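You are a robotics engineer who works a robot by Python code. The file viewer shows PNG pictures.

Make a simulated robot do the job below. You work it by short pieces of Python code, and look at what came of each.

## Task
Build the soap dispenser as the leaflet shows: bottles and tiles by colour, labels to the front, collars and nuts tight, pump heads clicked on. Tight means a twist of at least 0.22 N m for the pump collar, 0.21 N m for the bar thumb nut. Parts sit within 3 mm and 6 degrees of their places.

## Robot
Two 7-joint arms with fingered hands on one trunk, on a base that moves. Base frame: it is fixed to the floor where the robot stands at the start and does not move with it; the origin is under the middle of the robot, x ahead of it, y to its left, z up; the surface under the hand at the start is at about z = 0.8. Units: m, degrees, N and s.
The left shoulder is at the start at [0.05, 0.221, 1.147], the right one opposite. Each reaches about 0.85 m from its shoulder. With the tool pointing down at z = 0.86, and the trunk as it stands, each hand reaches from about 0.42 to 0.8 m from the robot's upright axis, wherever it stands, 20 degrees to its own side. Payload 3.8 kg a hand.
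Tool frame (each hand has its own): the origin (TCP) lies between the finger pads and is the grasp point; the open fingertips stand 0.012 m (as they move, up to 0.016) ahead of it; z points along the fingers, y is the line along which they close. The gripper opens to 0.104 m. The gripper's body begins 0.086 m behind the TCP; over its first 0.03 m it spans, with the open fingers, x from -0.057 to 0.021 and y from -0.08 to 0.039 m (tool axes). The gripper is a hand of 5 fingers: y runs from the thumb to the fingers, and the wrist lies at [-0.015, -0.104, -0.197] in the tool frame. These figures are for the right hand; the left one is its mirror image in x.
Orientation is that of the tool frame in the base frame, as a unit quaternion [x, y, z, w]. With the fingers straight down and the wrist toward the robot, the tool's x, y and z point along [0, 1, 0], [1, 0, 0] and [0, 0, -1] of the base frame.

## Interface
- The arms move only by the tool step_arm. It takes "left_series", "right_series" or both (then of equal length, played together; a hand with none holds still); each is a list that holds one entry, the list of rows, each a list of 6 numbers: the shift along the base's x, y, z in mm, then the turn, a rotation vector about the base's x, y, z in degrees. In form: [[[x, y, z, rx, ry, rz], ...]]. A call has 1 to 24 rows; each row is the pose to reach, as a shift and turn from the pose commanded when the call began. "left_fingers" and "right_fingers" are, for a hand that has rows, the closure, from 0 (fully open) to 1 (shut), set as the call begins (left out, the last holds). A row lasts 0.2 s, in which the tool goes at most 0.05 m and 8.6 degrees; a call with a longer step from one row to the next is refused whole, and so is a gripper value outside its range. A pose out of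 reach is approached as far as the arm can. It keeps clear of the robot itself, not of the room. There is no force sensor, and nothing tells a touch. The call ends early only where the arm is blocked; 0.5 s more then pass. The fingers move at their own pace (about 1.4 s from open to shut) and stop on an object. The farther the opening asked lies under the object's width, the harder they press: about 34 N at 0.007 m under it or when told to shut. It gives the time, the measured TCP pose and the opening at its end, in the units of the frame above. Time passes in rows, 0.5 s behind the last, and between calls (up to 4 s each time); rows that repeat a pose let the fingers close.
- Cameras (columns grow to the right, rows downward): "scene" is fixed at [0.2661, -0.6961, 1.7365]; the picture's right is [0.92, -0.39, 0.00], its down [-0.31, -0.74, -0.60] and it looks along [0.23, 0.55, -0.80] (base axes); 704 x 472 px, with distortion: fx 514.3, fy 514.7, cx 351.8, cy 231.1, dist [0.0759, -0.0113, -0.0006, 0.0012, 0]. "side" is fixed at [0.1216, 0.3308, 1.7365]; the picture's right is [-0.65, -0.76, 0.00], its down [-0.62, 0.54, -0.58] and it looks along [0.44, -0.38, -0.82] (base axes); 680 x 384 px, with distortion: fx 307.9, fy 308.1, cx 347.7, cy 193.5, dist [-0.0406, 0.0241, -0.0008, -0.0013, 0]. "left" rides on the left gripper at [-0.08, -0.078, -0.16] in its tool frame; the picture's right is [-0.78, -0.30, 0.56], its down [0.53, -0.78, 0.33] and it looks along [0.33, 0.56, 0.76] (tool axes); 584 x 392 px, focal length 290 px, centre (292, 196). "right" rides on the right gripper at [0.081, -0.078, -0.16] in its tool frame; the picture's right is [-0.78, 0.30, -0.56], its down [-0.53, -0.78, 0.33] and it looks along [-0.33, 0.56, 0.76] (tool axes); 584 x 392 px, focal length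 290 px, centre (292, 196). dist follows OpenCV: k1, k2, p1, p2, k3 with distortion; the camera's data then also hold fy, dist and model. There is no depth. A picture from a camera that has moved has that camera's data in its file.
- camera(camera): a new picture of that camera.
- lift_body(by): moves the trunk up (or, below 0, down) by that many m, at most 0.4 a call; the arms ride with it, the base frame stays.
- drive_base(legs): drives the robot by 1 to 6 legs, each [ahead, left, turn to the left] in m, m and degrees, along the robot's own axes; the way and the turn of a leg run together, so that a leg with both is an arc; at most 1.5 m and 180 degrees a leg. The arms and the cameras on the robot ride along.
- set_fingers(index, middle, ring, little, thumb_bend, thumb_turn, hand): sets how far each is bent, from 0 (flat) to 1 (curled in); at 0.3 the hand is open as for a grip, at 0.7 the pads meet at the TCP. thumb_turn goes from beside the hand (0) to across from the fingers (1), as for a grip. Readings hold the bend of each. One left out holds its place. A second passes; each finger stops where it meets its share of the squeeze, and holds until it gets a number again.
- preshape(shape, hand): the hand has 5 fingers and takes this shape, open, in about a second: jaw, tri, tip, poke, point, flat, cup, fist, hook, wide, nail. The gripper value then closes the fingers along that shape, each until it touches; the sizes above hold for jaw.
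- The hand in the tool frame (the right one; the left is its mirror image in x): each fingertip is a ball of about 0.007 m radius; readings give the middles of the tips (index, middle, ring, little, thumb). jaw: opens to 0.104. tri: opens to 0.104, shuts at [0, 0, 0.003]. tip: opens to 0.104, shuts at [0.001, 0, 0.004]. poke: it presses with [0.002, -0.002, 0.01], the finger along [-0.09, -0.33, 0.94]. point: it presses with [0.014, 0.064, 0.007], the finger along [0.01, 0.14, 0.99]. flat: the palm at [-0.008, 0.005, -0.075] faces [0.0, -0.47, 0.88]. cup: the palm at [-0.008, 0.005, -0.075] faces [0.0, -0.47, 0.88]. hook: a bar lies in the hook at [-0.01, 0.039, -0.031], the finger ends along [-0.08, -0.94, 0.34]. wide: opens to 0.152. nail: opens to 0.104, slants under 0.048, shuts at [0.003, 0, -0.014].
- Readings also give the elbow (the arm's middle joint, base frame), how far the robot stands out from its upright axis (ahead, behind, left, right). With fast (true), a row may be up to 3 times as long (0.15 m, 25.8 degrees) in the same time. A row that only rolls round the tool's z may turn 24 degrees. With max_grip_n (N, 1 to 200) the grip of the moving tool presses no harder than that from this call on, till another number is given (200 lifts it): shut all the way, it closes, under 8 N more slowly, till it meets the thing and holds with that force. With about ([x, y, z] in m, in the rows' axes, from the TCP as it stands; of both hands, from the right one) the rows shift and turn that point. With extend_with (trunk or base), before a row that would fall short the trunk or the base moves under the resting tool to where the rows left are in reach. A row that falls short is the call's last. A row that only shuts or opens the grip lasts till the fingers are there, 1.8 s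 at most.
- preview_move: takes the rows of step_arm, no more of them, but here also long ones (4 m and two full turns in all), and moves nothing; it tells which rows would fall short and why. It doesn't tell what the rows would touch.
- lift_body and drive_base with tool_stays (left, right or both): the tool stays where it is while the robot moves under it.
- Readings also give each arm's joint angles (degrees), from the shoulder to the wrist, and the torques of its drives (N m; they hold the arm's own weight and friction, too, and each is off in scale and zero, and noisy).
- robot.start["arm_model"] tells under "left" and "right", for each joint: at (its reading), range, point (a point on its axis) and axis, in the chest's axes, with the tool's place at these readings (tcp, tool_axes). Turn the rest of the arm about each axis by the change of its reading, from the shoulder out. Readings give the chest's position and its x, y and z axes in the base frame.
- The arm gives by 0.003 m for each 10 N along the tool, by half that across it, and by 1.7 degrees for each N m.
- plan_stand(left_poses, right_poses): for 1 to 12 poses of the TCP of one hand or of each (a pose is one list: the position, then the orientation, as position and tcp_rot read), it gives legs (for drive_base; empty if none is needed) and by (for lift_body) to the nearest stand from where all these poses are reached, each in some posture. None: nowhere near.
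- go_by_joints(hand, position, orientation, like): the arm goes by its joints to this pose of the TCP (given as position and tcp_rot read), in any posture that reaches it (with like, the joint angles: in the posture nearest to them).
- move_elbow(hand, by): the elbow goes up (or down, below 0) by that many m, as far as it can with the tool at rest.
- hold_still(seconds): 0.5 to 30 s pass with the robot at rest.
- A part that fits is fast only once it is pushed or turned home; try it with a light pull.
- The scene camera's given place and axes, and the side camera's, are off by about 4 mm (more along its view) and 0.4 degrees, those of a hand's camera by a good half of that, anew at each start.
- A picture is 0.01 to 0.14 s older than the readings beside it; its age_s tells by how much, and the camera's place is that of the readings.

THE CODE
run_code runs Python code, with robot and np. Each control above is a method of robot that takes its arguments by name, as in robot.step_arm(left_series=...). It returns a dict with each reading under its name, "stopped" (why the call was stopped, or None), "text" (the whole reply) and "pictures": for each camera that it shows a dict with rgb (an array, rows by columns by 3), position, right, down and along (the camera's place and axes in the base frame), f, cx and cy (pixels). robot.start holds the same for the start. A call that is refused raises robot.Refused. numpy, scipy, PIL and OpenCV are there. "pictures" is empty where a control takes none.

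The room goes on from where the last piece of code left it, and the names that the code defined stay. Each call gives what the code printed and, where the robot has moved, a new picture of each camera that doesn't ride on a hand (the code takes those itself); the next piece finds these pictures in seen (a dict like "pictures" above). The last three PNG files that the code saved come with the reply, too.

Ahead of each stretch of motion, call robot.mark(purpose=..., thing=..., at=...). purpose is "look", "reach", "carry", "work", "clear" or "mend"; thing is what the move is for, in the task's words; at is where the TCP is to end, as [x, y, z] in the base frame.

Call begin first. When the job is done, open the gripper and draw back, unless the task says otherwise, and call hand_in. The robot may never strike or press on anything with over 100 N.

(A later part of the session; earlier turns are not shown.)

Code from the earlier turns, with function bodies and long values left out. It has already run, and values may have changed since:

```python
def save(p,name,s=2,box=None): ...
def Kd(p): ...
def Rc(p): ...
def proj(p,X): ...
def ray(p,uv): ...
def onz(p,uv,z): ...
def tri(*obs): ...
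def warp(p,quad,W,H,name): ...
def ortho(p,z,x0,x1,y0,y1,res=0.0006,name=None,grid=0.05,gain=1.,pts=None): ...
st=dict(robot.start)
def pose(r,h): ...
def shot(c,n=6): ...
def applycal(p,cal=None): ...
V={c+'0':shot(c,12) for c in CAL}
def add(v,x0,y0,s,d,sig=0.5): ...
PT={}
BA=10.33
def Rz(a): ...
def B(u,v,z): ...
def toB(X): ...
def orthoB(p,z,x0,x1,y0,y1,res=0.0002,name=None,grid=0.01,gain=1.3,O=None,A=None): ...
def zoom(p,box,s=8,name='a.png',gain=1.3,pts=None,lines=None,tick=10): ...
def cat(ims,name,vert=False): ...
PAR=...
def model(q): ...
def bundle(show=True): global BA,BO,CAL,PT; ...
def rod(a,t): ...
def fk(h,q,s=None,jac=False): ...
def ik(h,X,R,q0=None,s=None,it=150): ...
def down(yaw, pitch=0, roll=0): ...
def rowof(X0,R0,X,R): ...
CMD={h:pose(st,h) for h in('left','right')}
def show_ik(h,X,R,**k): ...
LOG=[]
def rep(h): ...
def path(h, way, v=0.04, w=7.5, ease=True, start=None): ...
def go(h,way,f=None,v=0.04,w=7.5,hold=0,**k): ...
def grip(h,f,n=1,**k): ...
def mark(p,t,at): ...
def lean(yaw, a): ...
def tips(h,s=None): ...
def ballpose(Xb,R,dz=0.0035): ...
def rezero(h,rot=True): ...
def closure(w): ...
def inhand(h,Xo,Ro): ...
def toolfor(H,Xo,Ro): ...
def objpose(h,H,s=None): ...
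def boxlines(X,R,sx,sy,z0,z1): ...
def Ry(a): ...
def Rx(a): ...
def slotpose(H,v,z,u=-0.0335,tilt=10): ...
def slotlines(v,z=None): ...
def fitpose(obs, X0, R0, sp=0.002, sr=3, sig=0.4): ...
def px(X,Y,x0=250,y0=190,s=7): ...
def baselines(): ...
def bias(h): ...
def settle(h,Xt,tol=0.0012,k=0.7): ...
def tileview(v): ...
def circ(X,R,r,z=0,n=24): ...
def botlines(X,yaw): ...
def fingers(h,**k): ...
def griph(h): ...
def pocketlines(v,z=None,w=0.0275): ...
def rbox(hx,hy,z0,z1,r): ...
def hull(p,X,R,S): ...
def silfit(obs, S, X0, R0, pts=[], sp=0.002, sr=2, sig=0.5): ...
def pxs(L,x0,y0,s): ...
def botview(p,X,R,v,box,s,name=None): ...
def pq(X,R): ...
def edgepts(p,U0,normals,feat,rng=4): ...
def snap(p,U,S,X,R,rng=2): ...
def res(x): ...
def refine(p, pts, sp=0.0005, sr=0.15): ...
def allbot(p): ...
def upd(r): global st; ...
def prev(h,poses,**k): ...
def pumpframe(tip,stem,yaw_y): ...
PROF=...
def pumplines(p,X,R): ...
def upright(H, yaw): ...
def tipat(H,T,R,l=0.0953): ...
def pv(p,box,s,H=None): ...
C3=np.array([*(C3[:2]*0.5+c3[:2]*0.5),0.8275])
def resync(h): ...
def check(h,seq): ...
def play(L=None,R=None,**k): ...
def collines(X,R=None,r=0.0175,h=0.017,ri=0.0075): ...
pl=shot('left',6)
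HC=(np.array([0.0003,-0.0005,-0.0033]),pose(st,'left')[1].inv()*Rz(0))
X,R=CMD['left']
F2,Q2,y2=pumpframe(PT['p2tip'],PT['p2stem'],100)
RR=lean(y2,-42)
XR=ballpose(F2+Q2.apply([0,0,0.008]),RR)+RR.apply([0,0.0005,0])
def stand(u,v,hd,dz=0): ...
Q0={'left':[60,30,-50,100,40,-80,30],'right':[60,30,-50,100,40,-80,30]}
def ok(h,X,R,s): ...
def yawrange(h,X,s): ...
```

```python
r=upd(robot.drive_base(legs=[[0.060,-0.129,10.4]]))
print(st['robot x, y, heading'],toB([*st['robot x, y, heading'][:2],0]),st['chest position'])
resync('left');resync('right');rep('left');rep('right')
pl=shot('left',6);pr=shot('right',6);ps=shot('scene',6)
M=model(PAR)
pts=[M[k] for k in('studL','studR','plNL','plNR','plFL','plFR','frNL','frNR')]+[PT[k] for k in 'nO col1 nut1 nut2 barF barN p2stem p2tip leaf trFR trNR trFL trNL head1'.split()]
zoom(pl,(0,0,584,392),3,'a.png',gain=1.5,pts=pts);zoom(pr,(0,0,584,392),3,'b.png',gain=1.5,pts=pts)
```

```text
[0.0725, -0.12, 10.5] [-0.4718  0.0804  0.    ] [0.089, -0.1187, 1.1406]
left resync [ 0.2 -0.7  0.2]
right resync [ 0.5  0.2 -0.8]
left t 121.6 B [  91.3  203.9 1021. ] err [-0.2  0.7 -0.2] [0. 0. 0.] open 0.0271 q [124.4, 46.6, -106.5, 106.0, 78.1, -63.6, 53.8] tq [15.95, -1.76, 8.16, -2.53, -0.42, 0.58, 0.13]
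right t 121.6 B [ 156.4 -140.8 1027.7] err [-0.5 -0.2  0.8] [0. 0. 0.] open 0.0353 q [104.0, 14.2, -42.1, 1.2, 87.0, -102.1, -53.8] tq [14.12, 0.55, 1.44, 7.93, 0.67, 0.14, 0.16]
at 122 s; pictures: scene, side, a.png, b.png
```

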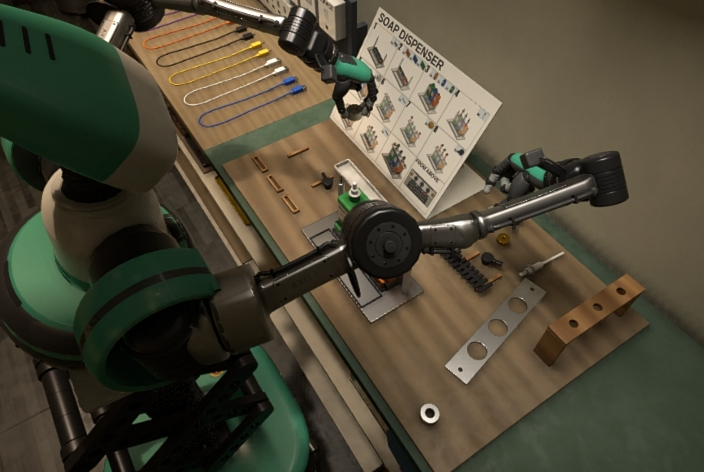

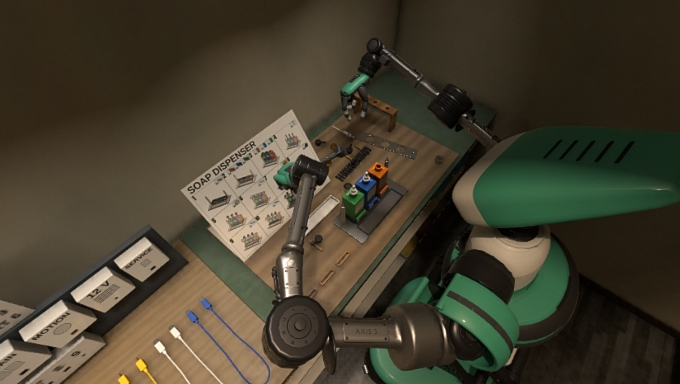

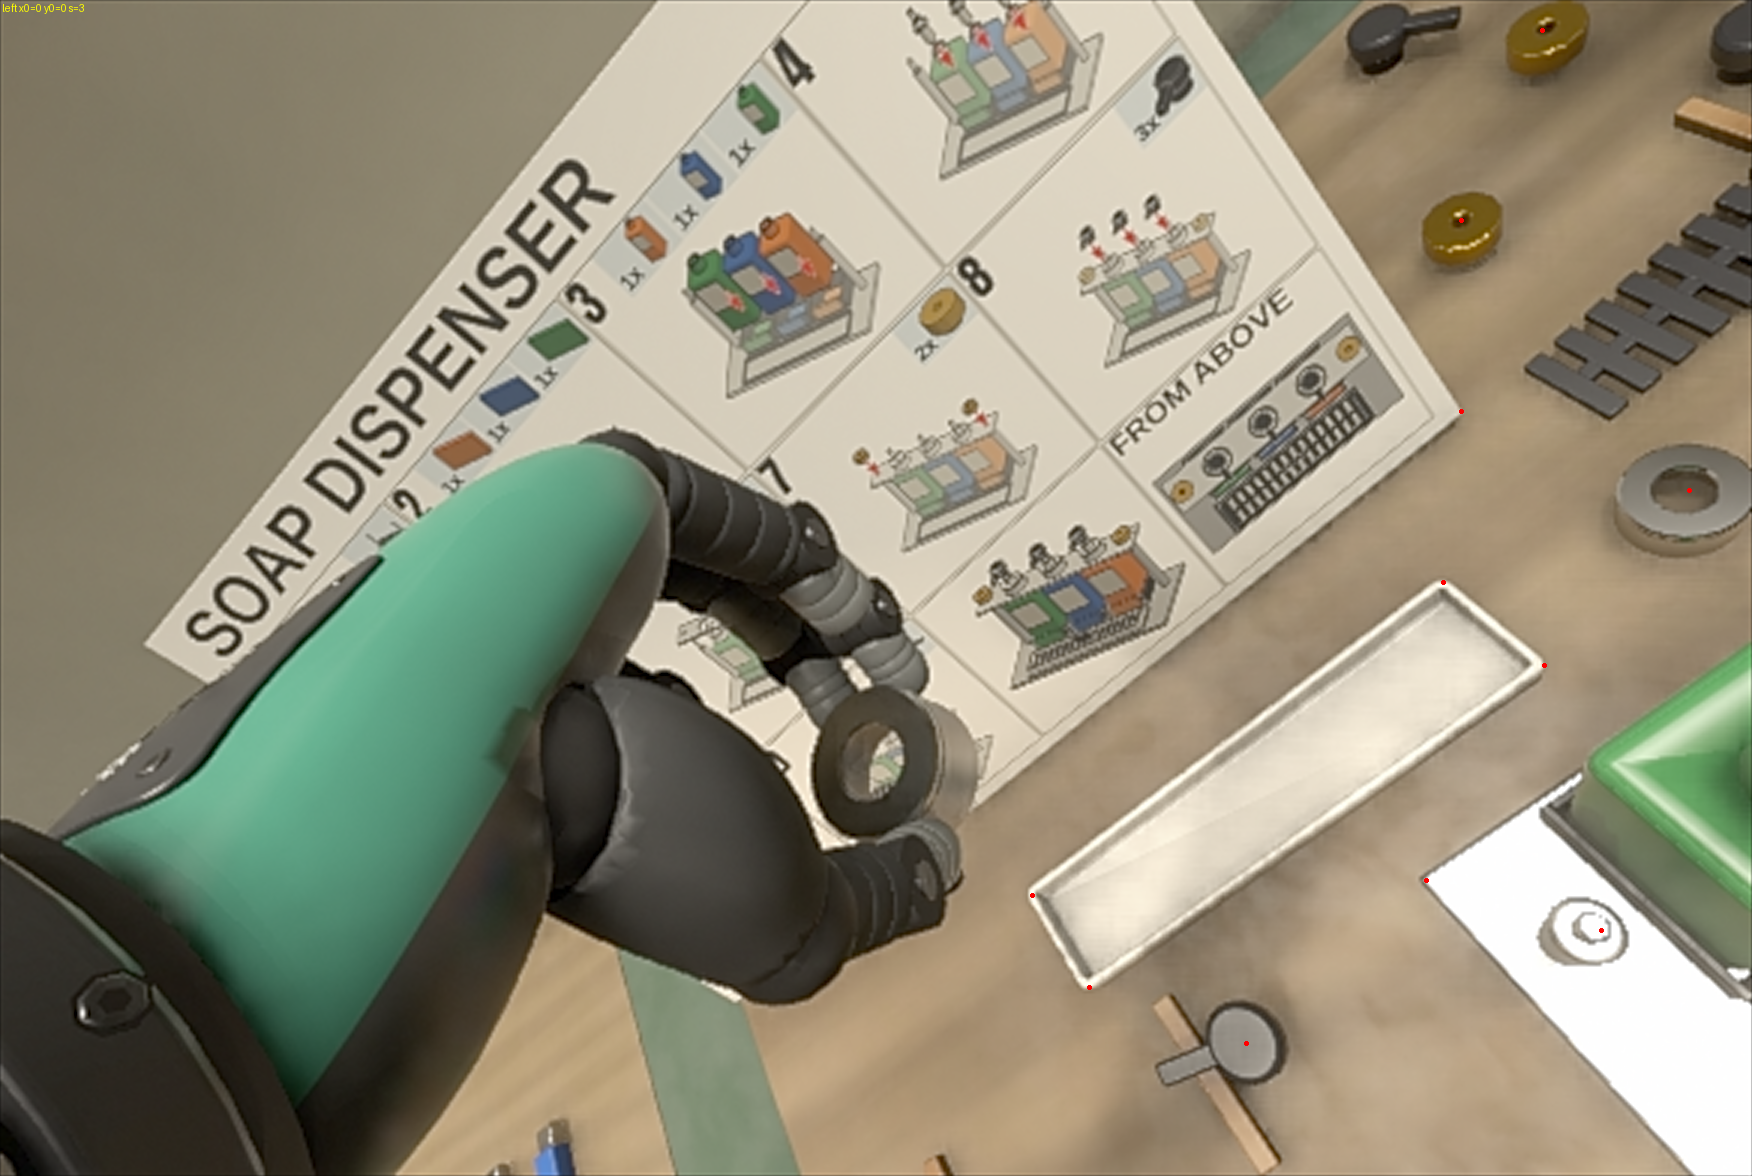

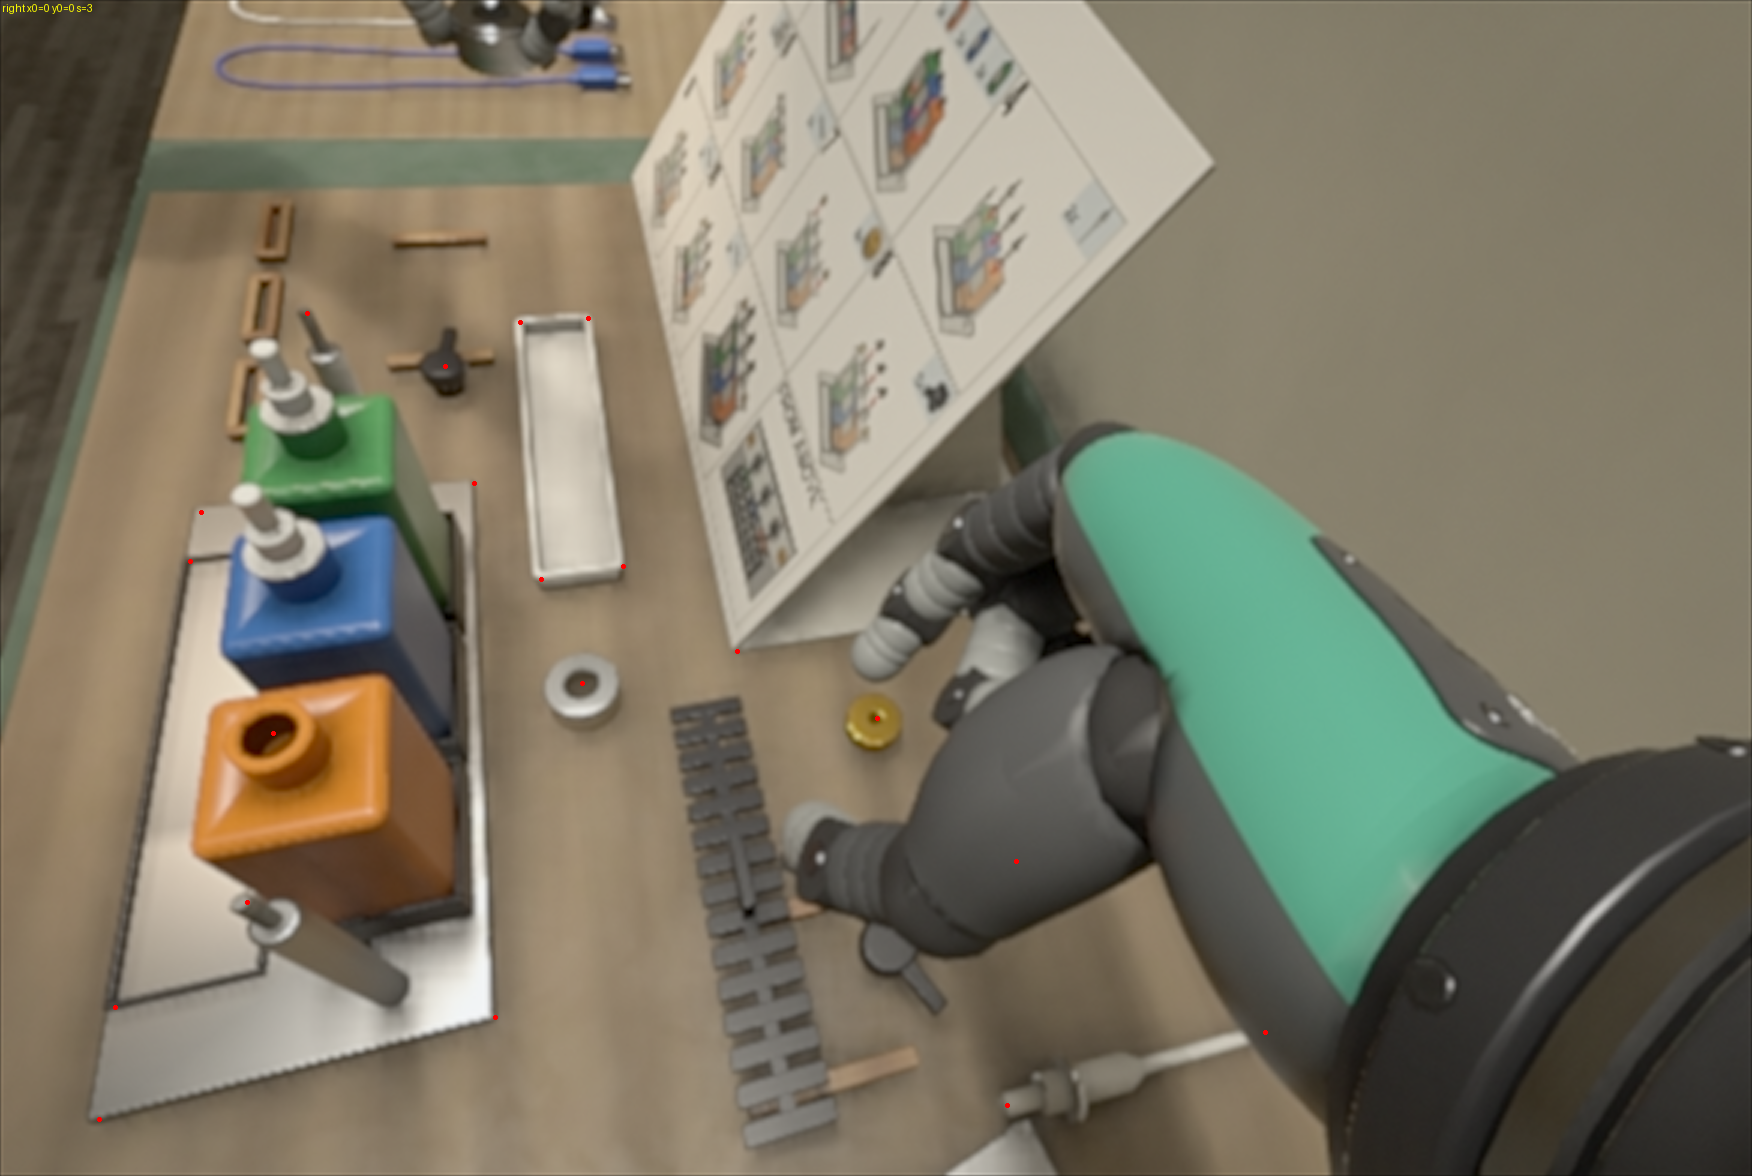

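```python
V['left9']=pl;V['right3']=pr
add('left9',0,0,3,dict(studL=(1593,929),plFL=(1421,879),trFR=(1441,579),trNR=(1546,665),trFL=(1028,894),trNL=(1088,988),col1=(1685,490),nut1=(1462,217),nut2=(1545,25),leaf=(1463,413),head1=(1244,1041),grFL=(1524,368),grNL=(1611,412)),0.7)
add('right3',0,0,3,dict(studL=(304,313),studR=(241,903),shR=(274,921),nO=(269,734),col1=(581,683),nut1=(874,717),leaf=(736,651),plNR=(92,1120),plFR=(495,1017),plFL=(474,482),plNL=(197,508),head1=(443,366),p2stem=(1005,1106),p2fl=(1079,1093),grFL=(738,697),grNL=(670,709),trNL=(516,319),trFL=(588,316)),0.8)
RR=lean(y2,-42);XR=ballpose(F2+Q2.apply([0,0,0.008]),RR)+RR.apply([0,0.0005,0])
mark('reach','far pump',XR)
go('right',[(np.array([0.745,-0.26,0.985]),lean(75,-2)),(XR+[-0.012,0,0.07],lean(94,-36)),(XR+[0,0,0.022],RR)],f=0.70,v=0.035,w=7.5)
pr=shot('right',8);V['right4']=pr
zoom(pr,(130,100,400,350),5,'a.png',gain=2,lines=pumplines(pr,F2,Q2),pts=tips('right')[[0,4]])
```

```text
Traceback (most recent call last):
  File "code78", line 7, in <module>
    go('right',[(np.array([0.745,-0.26,0.985]),lean(75,-2)),(XR+[-0.012,0,0.07],lean(94,-36)),(XR+[0,0,0.022],RR)],f=0.70,v=0.035,w=7.5)
    ~~^^^^^^^^^^^^^^^^^^^^^^^^^^^^^^^^^^^^^^^^^^^^^^^^^^^^^^^^^^^^^^^^^^^^^^^^^^^^^^^^^^^^^^^^^^^^^^^^^^^^^^^^^^^^^^^^^^^^^^^^^^^^^^^^^^
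  File "code11", line 48, in go
    return play(**{('L' if h=='left' else 'R'):s,('lf' if h=='left' else 'rf'):f},**k)
  File "code73", line 14, in play
    if R and len(R)>1: check('right',R)
                       ~~~~~^^^^^^^^^^^
  File "code73", line 9, in check
    if not t.startswith('every row'): raise RuntimeError('not moved: '+t)
                                      ^^^^^^^^^^^^^^^^^^^^^^^^^^^^^^^^^^^
RuntimeError: not moved: right hand would fall short: row 1, 2, 3, 4, 5, 6, 7, 8, 9, 10, 11, 12, 13 (row 1: joint 4 at its end (1 is at the shoulder); short by 0.005 m and 3.0 degrees; another posture of the arm reaches the last pose; with extend_with the robot looks for a place from which the rows are in reach)
at 122 s; pictures: scene, side
```

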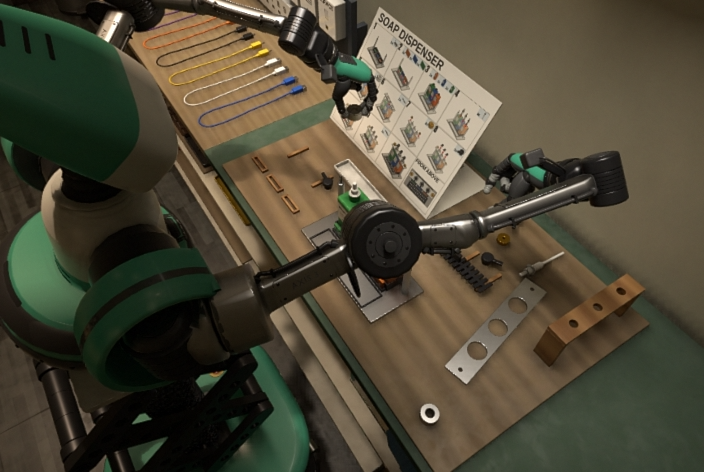

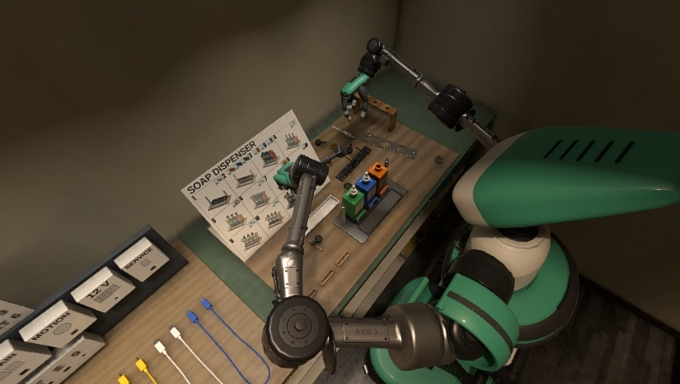

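```python
import inspect
rep('right'); rep('left')
print(XR, y2, F2)
print([k for k in st.keys()])
```

```text
right t 121.6 B [ 156.4 -140.8 1027.7] err [-0.5 -0.2  0.8] [0. 0. 0.] open 0.0353 q [104.0, 14.2, -42.1, 1.2, 87.0, -102.1, -53.8] tq [14.12, 0.55, 1.44, 7.93, 0.67, 0.14, 0.16]
left t 121.6 B [  91.3  203.9 1021. ] err [-0.2  0.7 -0.2] [0. 0. 0.] open 0.0271 q [124.4, 46.6, -106.5, 106.0, 78.1, -63.6, 53.8] tq [15.95, -1.76, 8.16, -2.53, -0.42, 0.58, 0.13]
[ 0.8273 -0.2887  0.825 ] 98.21342533841269 [ 0.8375 -0.2877  0.8216]
['stopped', 't', 'left_position', 'left_tcp_rot', 'left_opening', 'left_shape', 'left_bend', 'left_fingertips', 'left_joint angles', 'left_joint torques', 'left_elbow', 'right_position', 'right_tcp_rot', 'right_opening', 'right_shape', 'right_bend', 'right_fingertips', 'right_joint angles', 'right_joint torques', 'right_elbow', 'trunk travel left (down, up)', 'robot x, y, heading', 'stands out', 'chest position', 'chest axes', "left joints allow a turn about the tool's z of", "right joints allow a turn about the tool's z of", 'short']
at 122 s; pictures: none, as the robot has not moved
```

```python
from PIL import Image
ps=shot('scene',3); pd=shot('side',3); pr=shot('right',3)
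Image.fromarray(np.clip(ps['rgb'],0,255).astype(np.uint8)).resize((1408,944),Image.LANCZOS).save('a.png')
Image.fromarray(np.clip(pr['rgb'],0,255).astype(np.uint8)).resize((1168,784),Image.LANCZOS).save('b.png')
X0,R0=pose(st,'right'); print(X0, R0.as_matrix() if hasattr(R0,'as_matrix') else R0)
print(st['right_elbow'], st['chest position'], st['chest axes'])
print(type(RR))
show_ik('right',XR,RR)
print(robot.start['arm_model']['right'])
```

```text
[ 0.73   -0.2256  1.0277] [[-0.8241  0.3825 -0.4178]
 [ 0.3309  0.9237  0.1929]
 [ 0.4597  0.0207 -0.8878]]
[0.4558, -0.3324, 1.1812] [0.089, -0.1187, 1.1406] [[0.9714, 0.1805, -0.1544], [-0.1828, 0.9832, -0.0005], [0.1517, 0.0287, 0.988]]
<class 'scipy.spatial.transform._rotation.Rotation'>
right [ 0.827 -0.289  0.825] [  83.   20.  -35.    2.   96.  -68. -142.] err 0.020 5.8 elbow [ 0.45 -0.36  1.08]
{'at': [13.86, 84.44, 18.6, 127.59, 78.35, -82.91, 35.98], 'range': [[-66.0, 170.0], [-23.0, 147.0], [-147.0, 147.0], [2.0, 144.0], [-164.0, 164.0], [-115.0, 115.0], [-172.0, 172.0]], 'point': [[0.0397, -0.152, 0.0002], [0.0397, -0.221, 0.0002], [0.0417, -0.3082, -0.008], [0.0715, -0.5126, -0.0114], [0.1559, -0.4753, 0.0466], [0.3019, -0.3454, 0.154], [0.3409, -0.3454, 0.1152]], 'axis': [[0.0, -1.0, 0.0001], [-0.9708, 0.0, -0.2397], [0.0232, -0.9953, -0.094], [-0.5358, -0.0918, 0.8393], [0.6546, 0.5827, 0.4816], [0.4141, -0.8094, 0.4164], [0.7084, -0.0007, -0.7058]], 'slides': [False, False, False, False, False, False, False], 'tcp': [0.4332, -0.3305, -0.0265], 'tool_axes': [[0.0007, 1.0, -0.0002], [0.99, -0.0007, 0.1409], [0.1409, -0.0003, -0.99]]}
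at 122 s; pictures: a.png, b.png
```

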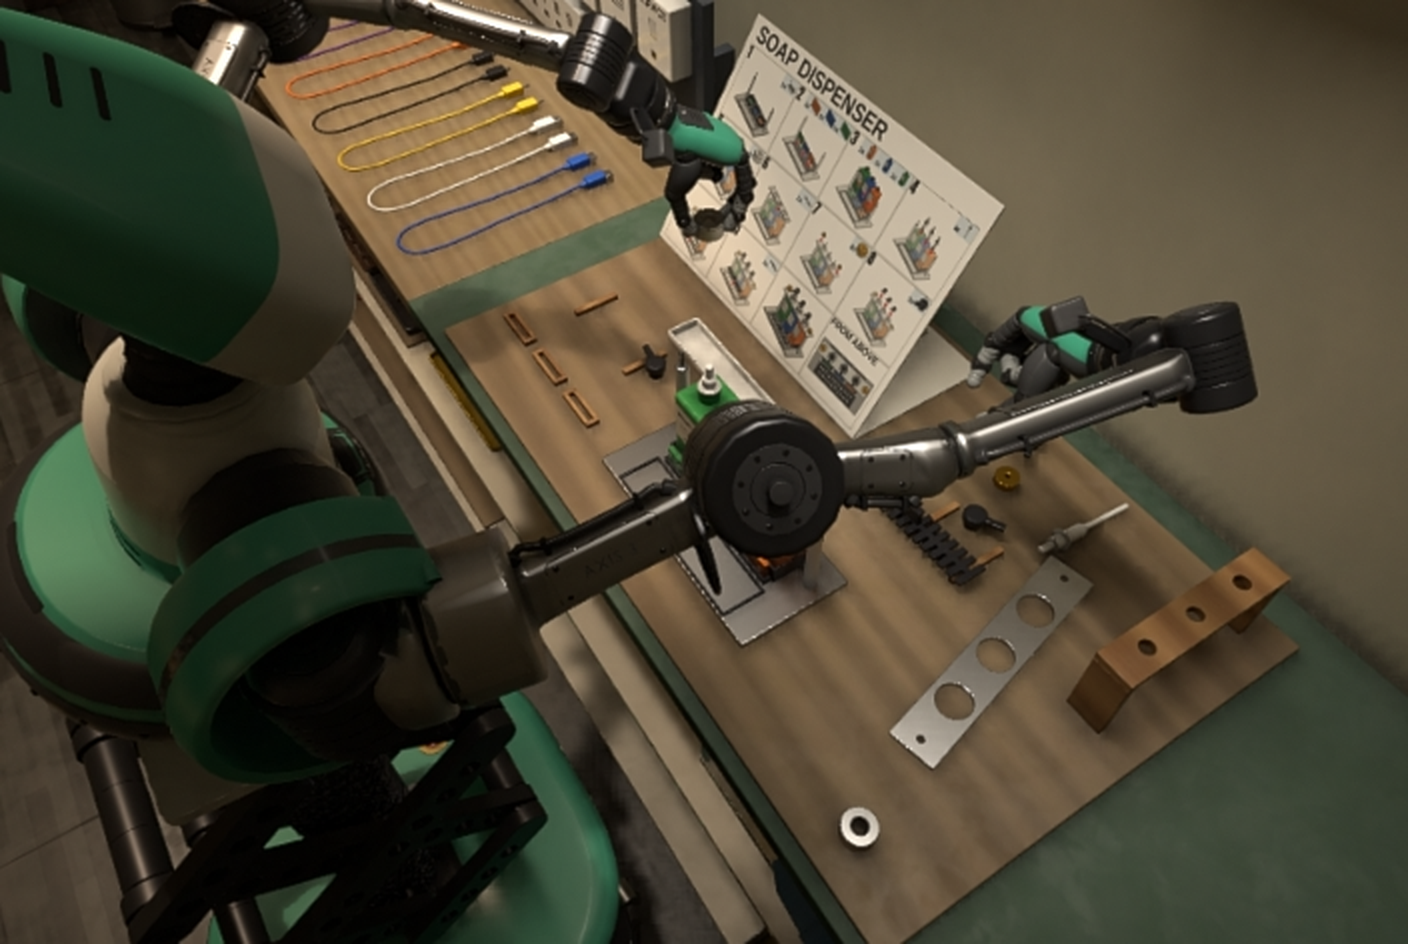

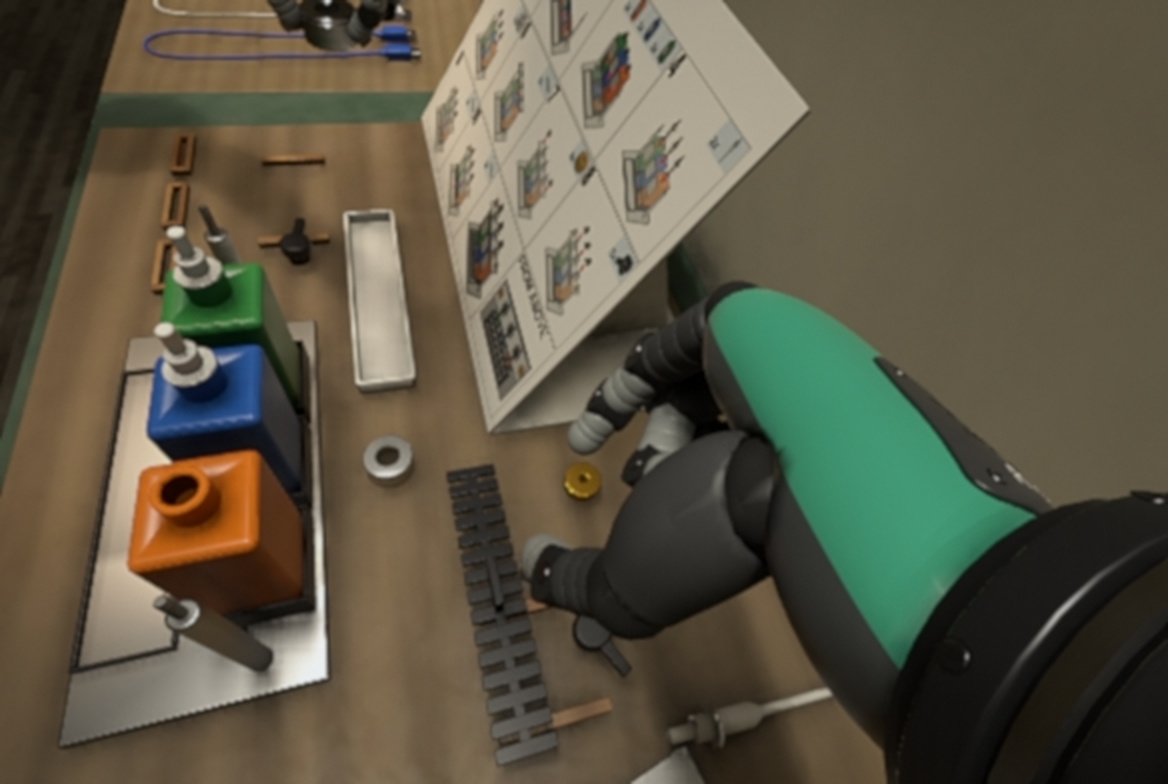

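```python
Xc,Rc=CMD['right']
print(Xc,Rc.as_rotvec())
sh=np.array(st['chest position'])+np.array(st['chest axes']).T@np.array([0.0397,-0.221,0])
def wr(X,R): return X+R.apply([-0.015,-0.104,-0.197])
print(sh, np.linalg.norm(wr(Xc,Rc)-sh), np.linalg.norm(wr(XR,RR)-sh))
cands={'a':[(np.array([0.725,-0.24,1.01]),lean(70,5)),(np.array([0.77,-0.27,0.95]),lean(85,-25)),(XR+[-0.012,0,0.07],lean(94,-36)),(XR+[0,0,0.022],RR)]}
for k,w in cands.items():
    P=path('right',w)
    print(k,len(P),[round(np.linalg.norm(wr(X,R)-sh),3) for X,R in P])
    try:
        r=prev('right',P); print(r if isinstance(r,str) else r.get('text',r))
    except Exception as e: print(e)
show_ik('right',XR,RR,q0=[62,38,-42,51,99,-54,-117])
```

```text
[ 0.7305 -0.2254  1.0269] [-0.5147 -2.6228 -0.1541]
[ 0.168  -0.3288  1.1346] 0.6211950724577543 0.5810205255935985
a 12 [np.float64(0.61), np.float64(0.589), np.float64(0.567), np.float64(0.552), np.float64(0.545), np.float64(0.537), np.float64(0.53), np.float64(0.526), np.float64(0.543), np.float64(0.562), np.float64(0.571), np.float64(0.576)]
right hand would fall short: row 1, 2, 3, 4, 5, 6, 7, 8, 9, 10, 11, 12 (row 1: joint 4 at its end (1 is at the shoulder); short by 0.004 m and 4.0 degrees; another posture of the arm reaches the last pose; with extend_with the robot looks for a place from which the rows are in reach)
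'NoneType' object has no attribute 'get'
right [ 0.827 -0.289  0.825] [  60.   39.  -40.   53.   97.  -54. -116.] err 0.000 0.0 elbow [ 0.4  -0.46  1.  ]
at 122 s; pictures: scene, side
```

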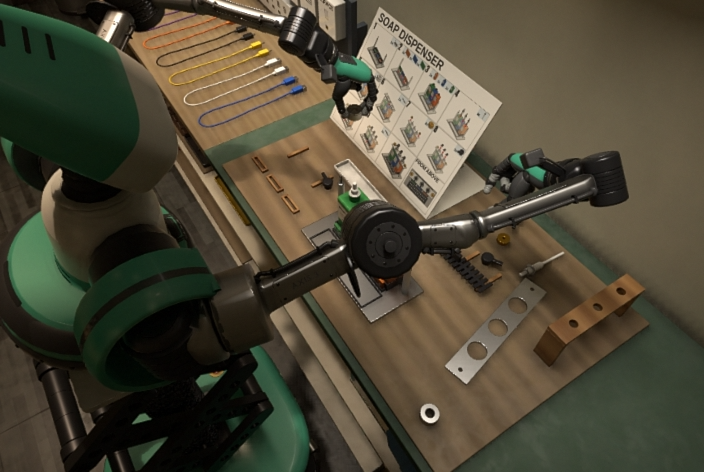

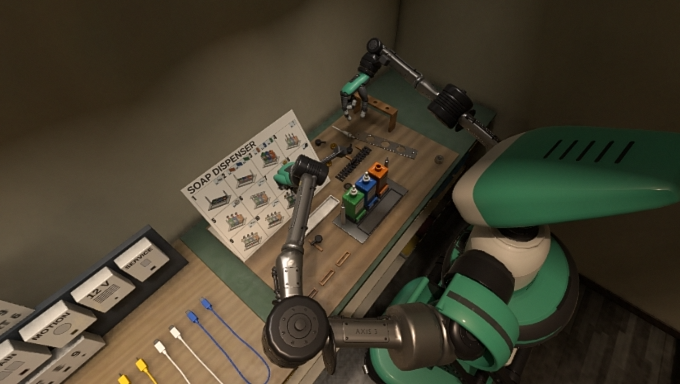

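```python
XT=XR+[-0.012,0,0.075]; RT=lean(96,-38)
res=ik('right',XT,RT,q0=[62,38,-42,51,99,-54,-117]); print(res)
q1=np.array(res[0]); q0=np.array(st['right_joint angles'])
o=fk('right',q0); print(type(o),len(o))
for a in np.linspace(0,1,11):
    o=fk('right',q0+(q1-q0)*a)
    print(round(a,1), np.round(o[0],3), np.round(toB(o[0])*1000))
```

```text
(array([ 65.5963,  44.096 , -42.0904,  63.4789,  93.2211, -59.9565,
       -98.6559]), np.float64(1.1102230246251565e-16), np.float64(1.8959206712587528e-14), array([ 0.3982, -0.4783,  1.0305]))
<class 'tuple'> 2
0.0 [ 0.73  -0.225  1.028] [ 157. -140. 1028.]
0.1 [ 0.75  -0.234  1.008] [ 175. -153. 1008.]
0.2 [ 0.768 -0.244  0.99 ] [ 191. -165.  990.]
0.3 [ 0.784 -0.253  0.973] [ 204. -178.  973.]
0.4 [ 0.797 -0.263  0.958] [ 216. -189.  958.]
0.5 [ 0.807 -0.271  0.945] [ 224. -199.  945.]
0.6 [ 0.815 -0.278  0.933] [ 231. -208.  933.]
0.7 [ 0.82  -0.284  0.922] [ 234. -214.  922.]
0.8 [ 0.821 -0.288  0.914] [ 235. -218.  914.]
0.9 [ 0.82  -0.29   0.906] [ 233. -220.  906.]
1.0 [ 0.815 -0.289  0.9  ] [ 229. -218.  900.]
at 122 s; pictures: none, as the robot has not moved
```

```python
mark('reach','far pump',XR)
r=robot.go_by_joints(hand='right',position=[float(x) for x in XT],orientation=[float(x) for x in RT.as_quat()],like=[float(x) for x in q1])
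upd(r); print(r['stopped']); CMD['right']=(XT.copy(),RT); rep('right'); rep('left')
pr=shot('right',4)
Image.fromarray(np.clip(pr['rgb'],0,255).astype(np.uint8)).resize((1168,784),Image.LANCZOS).save('b.png')
```

```text
None
right t 123.9 B [ 229.  -218.5  898.4] err [ 0.  -0.4 -1.6] [-0.1  0.1 -0.1] open 0.0353 q [65.2, 43.7, -41.0, 63.6, 92.2, -60.6, -98.3] tq [11.98, 4.56, 7.75, 6.22, 0.56, 0.82, 0.2]
left t 123.9 B [  91.4  203.5 1021.2] err [0.  0.3 0. ] [0. 0. 0.] open 0.0246 q [124.4, 46.6, -106.4, 106.0, 78.1, -63.6, 53.8] tq [15.58, -1.38, 8.58, -1.95, -0.55, 0.52, 0.09]
Traceback (most recent call last):
  File "code83", line 4, in <module>
    pr=shot('right',4)
  File "code5", line 9, in shot
    p['raw']=(np.mean([q['position'] for q in ps],0),Rc({k:np.mean([q[k] for q in ps],0) for k in ['right','down','along']}))
                                                     ~~^^^^^^^^^^^^^^^^^^^^^^^^^^^^^^^^^^^^^^^^^^^^^^^^^^^^^^^^^^^^^^^^^^^^^
TypeError: 'scipy.spatial.transform._rotation.Rotation' object is not callable
at 124 s; pictures: scene, side
```

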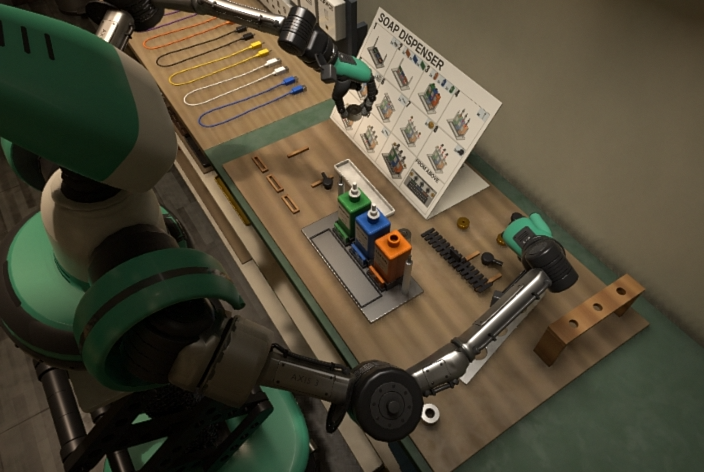

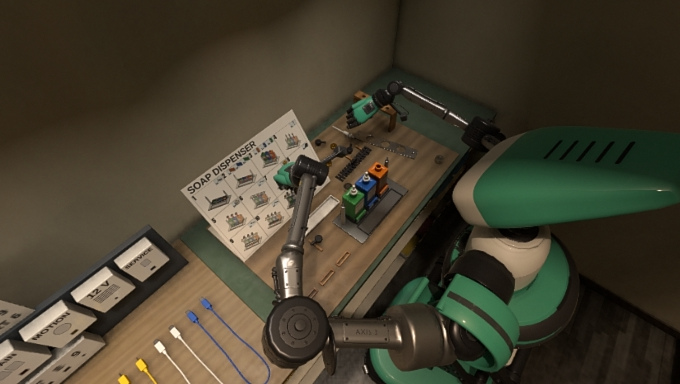

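```python
import dis, types
used={}
for n_,f_ in list(globals().items()):
    if isinstance(f_,types.FunctionType):
        names=set(f_.__code__.co_names)
        for c_ in f_.__code__.co_consts:
            if isinstance(c_,types.CodeType): names|=set(c_.co_names)
        for g_ in names:
            if g_ in globals(): used.setdefault(g_,[]).append(n_)
print({k_:v_ for k_,v_ in used.items() if not isinstance(globals()[k_],(types.FunctionType,types.ModuleType))})
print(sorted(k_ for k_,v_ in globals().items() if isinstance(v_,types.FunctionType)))
print(type(ps['raw'][1]), ps['raw'][1], ps['right'],ps['down'],ps['along'])
print(st['left_bend'],st['left_fingertips'])
```

```text
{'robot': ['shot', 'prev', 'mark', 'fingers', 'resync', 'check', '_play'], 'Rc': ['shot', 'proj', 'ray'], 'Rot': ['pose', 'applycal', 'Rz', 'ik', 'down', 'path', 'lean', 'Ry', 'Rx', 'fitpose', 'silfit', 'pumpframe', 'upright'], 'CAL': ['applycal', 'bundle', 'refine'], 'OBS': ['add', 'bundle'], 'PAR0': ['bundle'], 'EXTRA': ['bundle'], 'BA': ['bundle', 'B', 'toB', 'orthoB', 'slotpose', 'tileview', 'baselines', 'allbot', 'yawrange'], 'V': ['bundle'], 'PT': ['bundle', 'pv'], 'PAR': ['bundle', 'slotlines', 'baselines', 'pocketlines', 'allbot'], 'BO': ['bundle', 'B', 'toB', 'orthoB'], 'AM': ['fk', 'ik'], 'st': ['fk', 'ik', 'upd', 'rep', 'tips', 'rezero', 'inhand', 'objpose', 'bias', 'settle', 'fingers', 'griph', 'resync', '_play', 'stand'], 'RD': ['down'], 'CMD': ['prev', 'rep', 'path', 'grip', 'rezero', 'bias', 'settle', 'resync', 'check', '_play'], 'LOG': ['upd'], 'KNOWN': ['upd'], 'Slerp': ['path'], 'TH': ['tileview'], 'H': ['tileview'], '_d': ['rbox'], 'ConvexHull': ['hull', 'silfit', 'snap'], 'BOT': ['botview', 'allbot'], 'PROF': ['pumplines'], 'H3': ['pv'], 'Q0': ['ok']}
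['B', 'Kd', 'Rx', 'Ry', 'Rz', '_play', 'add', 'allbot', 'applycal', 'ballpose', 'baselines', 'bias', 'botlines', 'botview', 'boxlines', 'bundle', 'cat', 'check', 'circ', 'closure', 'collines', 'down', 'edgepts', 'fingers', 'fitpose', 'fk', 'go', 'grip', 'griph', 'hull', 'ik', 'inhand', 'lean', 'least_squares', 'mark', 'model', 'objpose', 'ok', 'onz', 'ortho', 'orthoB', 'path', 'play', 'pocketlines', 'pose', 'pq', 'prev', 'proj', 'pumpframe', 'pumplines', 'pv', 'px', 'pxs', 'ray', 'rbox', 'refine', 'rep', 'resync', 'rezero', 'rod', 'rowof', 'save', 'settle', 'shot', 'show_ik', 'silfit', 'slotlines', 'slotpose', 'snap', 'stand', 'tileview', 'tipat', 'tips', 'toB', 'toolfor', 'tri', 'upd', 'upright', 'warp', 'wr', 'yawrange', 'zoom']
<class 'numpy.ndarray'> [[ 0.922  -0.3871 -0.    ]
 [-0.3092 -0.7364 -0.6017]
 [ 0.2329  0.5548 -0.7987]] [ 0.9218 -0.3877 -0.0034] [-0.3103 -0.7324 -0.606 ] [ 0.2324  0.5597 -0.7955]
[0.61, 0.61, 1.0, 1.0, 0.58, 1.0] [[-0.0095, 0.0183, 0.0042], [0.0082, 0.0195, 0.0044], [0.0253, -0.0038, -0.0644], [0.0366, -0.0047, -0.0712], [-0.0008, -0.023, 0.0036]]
at 124 s; pictures: none, as the robot has not moved
```

```python
def Rc(p): return np.array([p['right'],p['down'],p['along']],float)
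pl=shot('left',4); pr=shot('right',4)
Xh,Rh=objpose('left',HC)
uv=proj(pl,Xh); print(uv)
uv=np.array(uv).ravel()
zoom(pl,(int(uv[0])-70,int(uv[1])-55,int(uv[0])+70,int(uv[1])+55),7,'a.png',lines=collines(Xh,Rh))
Image.fromarray(np.clip(pr['rgb'],0,255).astype(np.uint8)).resize((1168,784),Image.LANCZOS).save('b.png')
r=robot.camera(camera='left'); print(r.get('left_opening'))
```

```text
[291.3878 252.7137]
None
at 124 s; pictures: a.png, b.png
```

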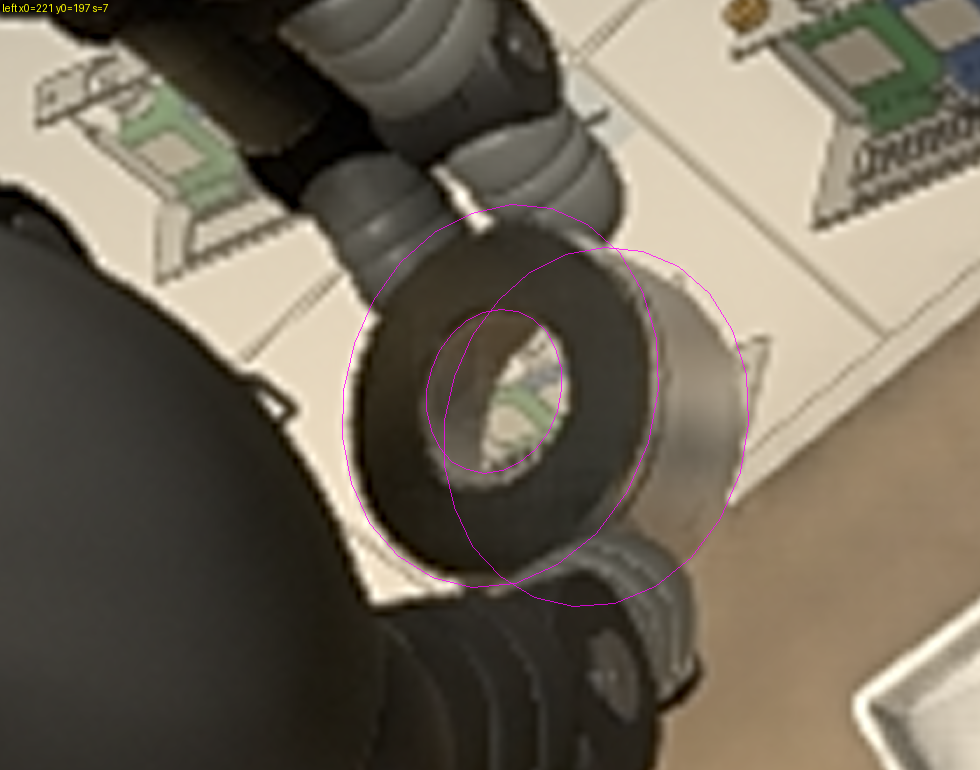

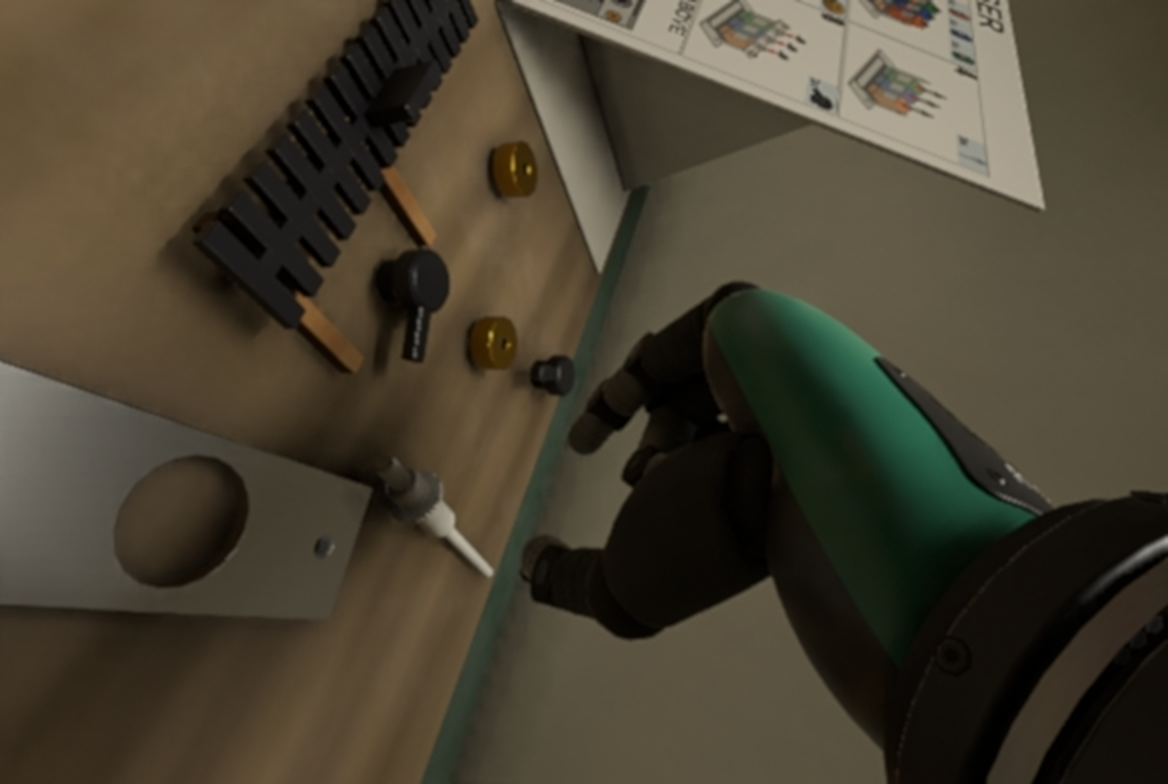

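```python
print(type(LOG[-1]))
for l_ in LOG[-8:]:
    try: print(l_['t'],l_['left_opening'],l_['left_bend'],l_['left_fingertips'][0],l_['left_fingertips'][1],l_['left_fingertips'][4])
    except Exception as e: print(str(l_)[:200])
zoom(pr,(170,210,270,300),9,'a.png',gain=2.0,lines=pumplines(pr,F2,Q2))
print(Q2.as_matrix(), PROF)
```

```text
<class 'dict'>
111.3 0.0968 [0.31, 0.32, 0.95, 0.96, 0.33, 0.98] [-0.0081, 0.0583, 0.0028] [0.0087, 0.0558, 0.0036] [0.0004, -0.0588, 0.0023]
113.2 0.0559 [0.48, 0.48, 0.95, 0.96, 0.49, 1.0] [-0.0091, 0.0353, 0.0036] [0.009, 0.0358, 0.0034] [0.001, -0.0366, 0.0029]
114.1 0.0559 [0.48, 0.48, 0.95, 0.96, 0.49, 1.0] [-0.0091, 0.0353, 0.0036] [0.009, 0.0358, 0.0034] [0.001, -0.0366, 0.0029]
116.2 0.0274 [0.62, 0.61, 0.99, 1.0, 0.58, 1.0] [-0.0095, 0.0183, 0.0042] [0.0088, 0.0195, 0.0043] [-0.0002, -0.0222, 0.003]
118.7 0.0271 [0.62, 0.61, 1.0, 1.0, 0.58, 1.0] [-0.0095, 0.0183, 0.0042] [0.0088, 0.0195, 0.0043] [-0.0002, -0.0222, 0.003]
119.7 0.0271 [0.62, 0.61, 1.0, 1.0, 0.58, 1.0] [-0.0095, 0.0183, 0.0042] [0.0088, 0.0195, 0.0043] [-0.0002, -0.0222, 0.003]
121.6 0.0271 [0.62, 0.61, 1.0, 1.0, 0.58, 1.0] [-0.0095, 0.0183, 0.0042] [0.0088, 0.0195, 0.0043] [-0.0002, -0.0222, 0.003]
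123.9 0.0246 [0.61, 0.61, 1.0, 1.0, 0.58, 1.0] [-0.0095, 0.0183, 0.0042] [0.0082, 0.0195, 0.0044] [-0.0008, -0.023, 0.0036]
[[ 0.0953 -0.1429 -0.9851]
 [ 0.0138  0.9897 -0.1422]
 [ 0.9954  0.      0.0963]] [(-0.0953, 0.0025), (-0.035, 0.0025), (-0.026, 0.007), (-0.0012, 0.007), (-0.0012, 0.0115), (0.0012, 0.0115), (0.0012, 0.0068), (0.0135, 0.0068), (0.0135, 0.0038), (0.0297, 0.0038)]
at 124 s; pictures: a.png
```

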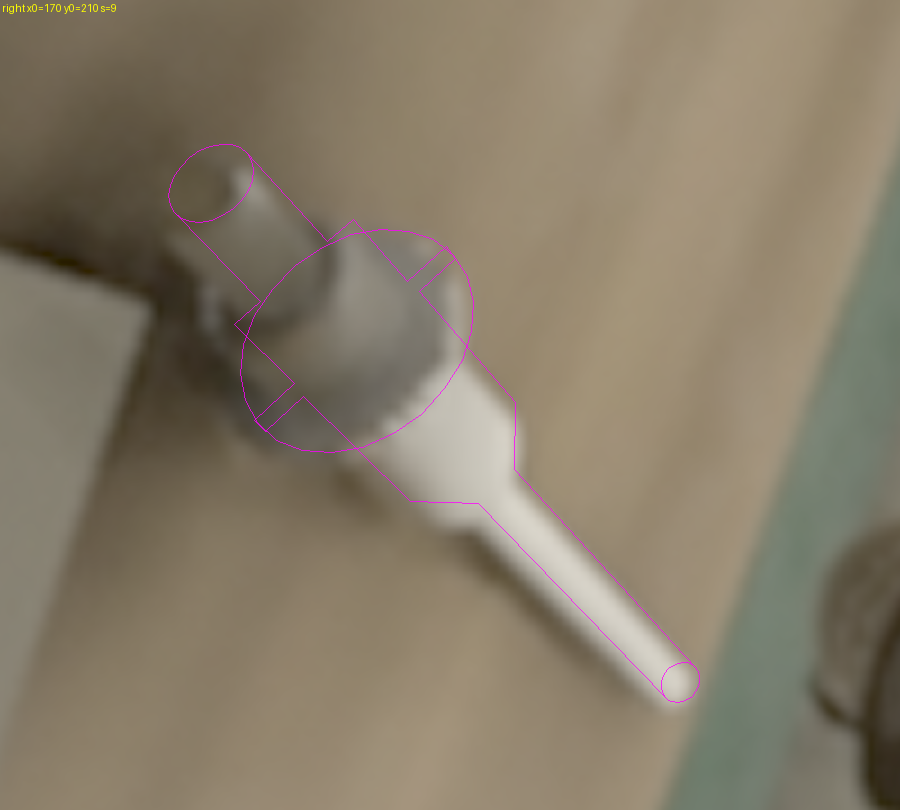

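```python
go('right',[(XR+[0,-0.0005,0.016],RR)],f=0.70)
rep('right'); print(tips('right'))
pr=shot('right',4)
uv=np.array(proj(pr,F2)).ravel()
zoom(pr,(int(uv[0])-60,int(uv[1])-55,int(uv[0])+60,int(uv[1])+55),8,'a.png',gain=2.2,lines=pumplines(pr,F2,Q2))
```

```text
right t 124.8 B [ 240.2 -221.4  840.9] err [-0.4 -0.8 -0.1] [ 0.1 -0.1  0.1] open 0.0285 q [60.3, 39.3, -38.1, 55.6, 95.2, -56.1, -113.2] tq [11.31, 5.9, 6.74, 7.58, 0.52, 0.87, 0.32]
right t 124.8 B [ 240.2 -221.4  840.9] err [-0.4 -0.8 -0.1] [ 0.1 -0.1  0.1] open 0.0285 q [60.3, 39.3, -38.1, 55.6, 95.2, -56.1, -113.2] tq [11.31, 5.9, 6.74, 7.58, 0.52, 0.87, 0.32]
[[ 0.8264 -0.2678  0.8379]
 [ 0.8029 -0.2987  0.8812]
 [ 0.8099 -0.2994  0.8992]
 [ 0.8138 -0.3002  0.9115]
 [ 0.8326 -0.3126  0.8387]]
at 125 s; pictures: scene, side, a.png
```

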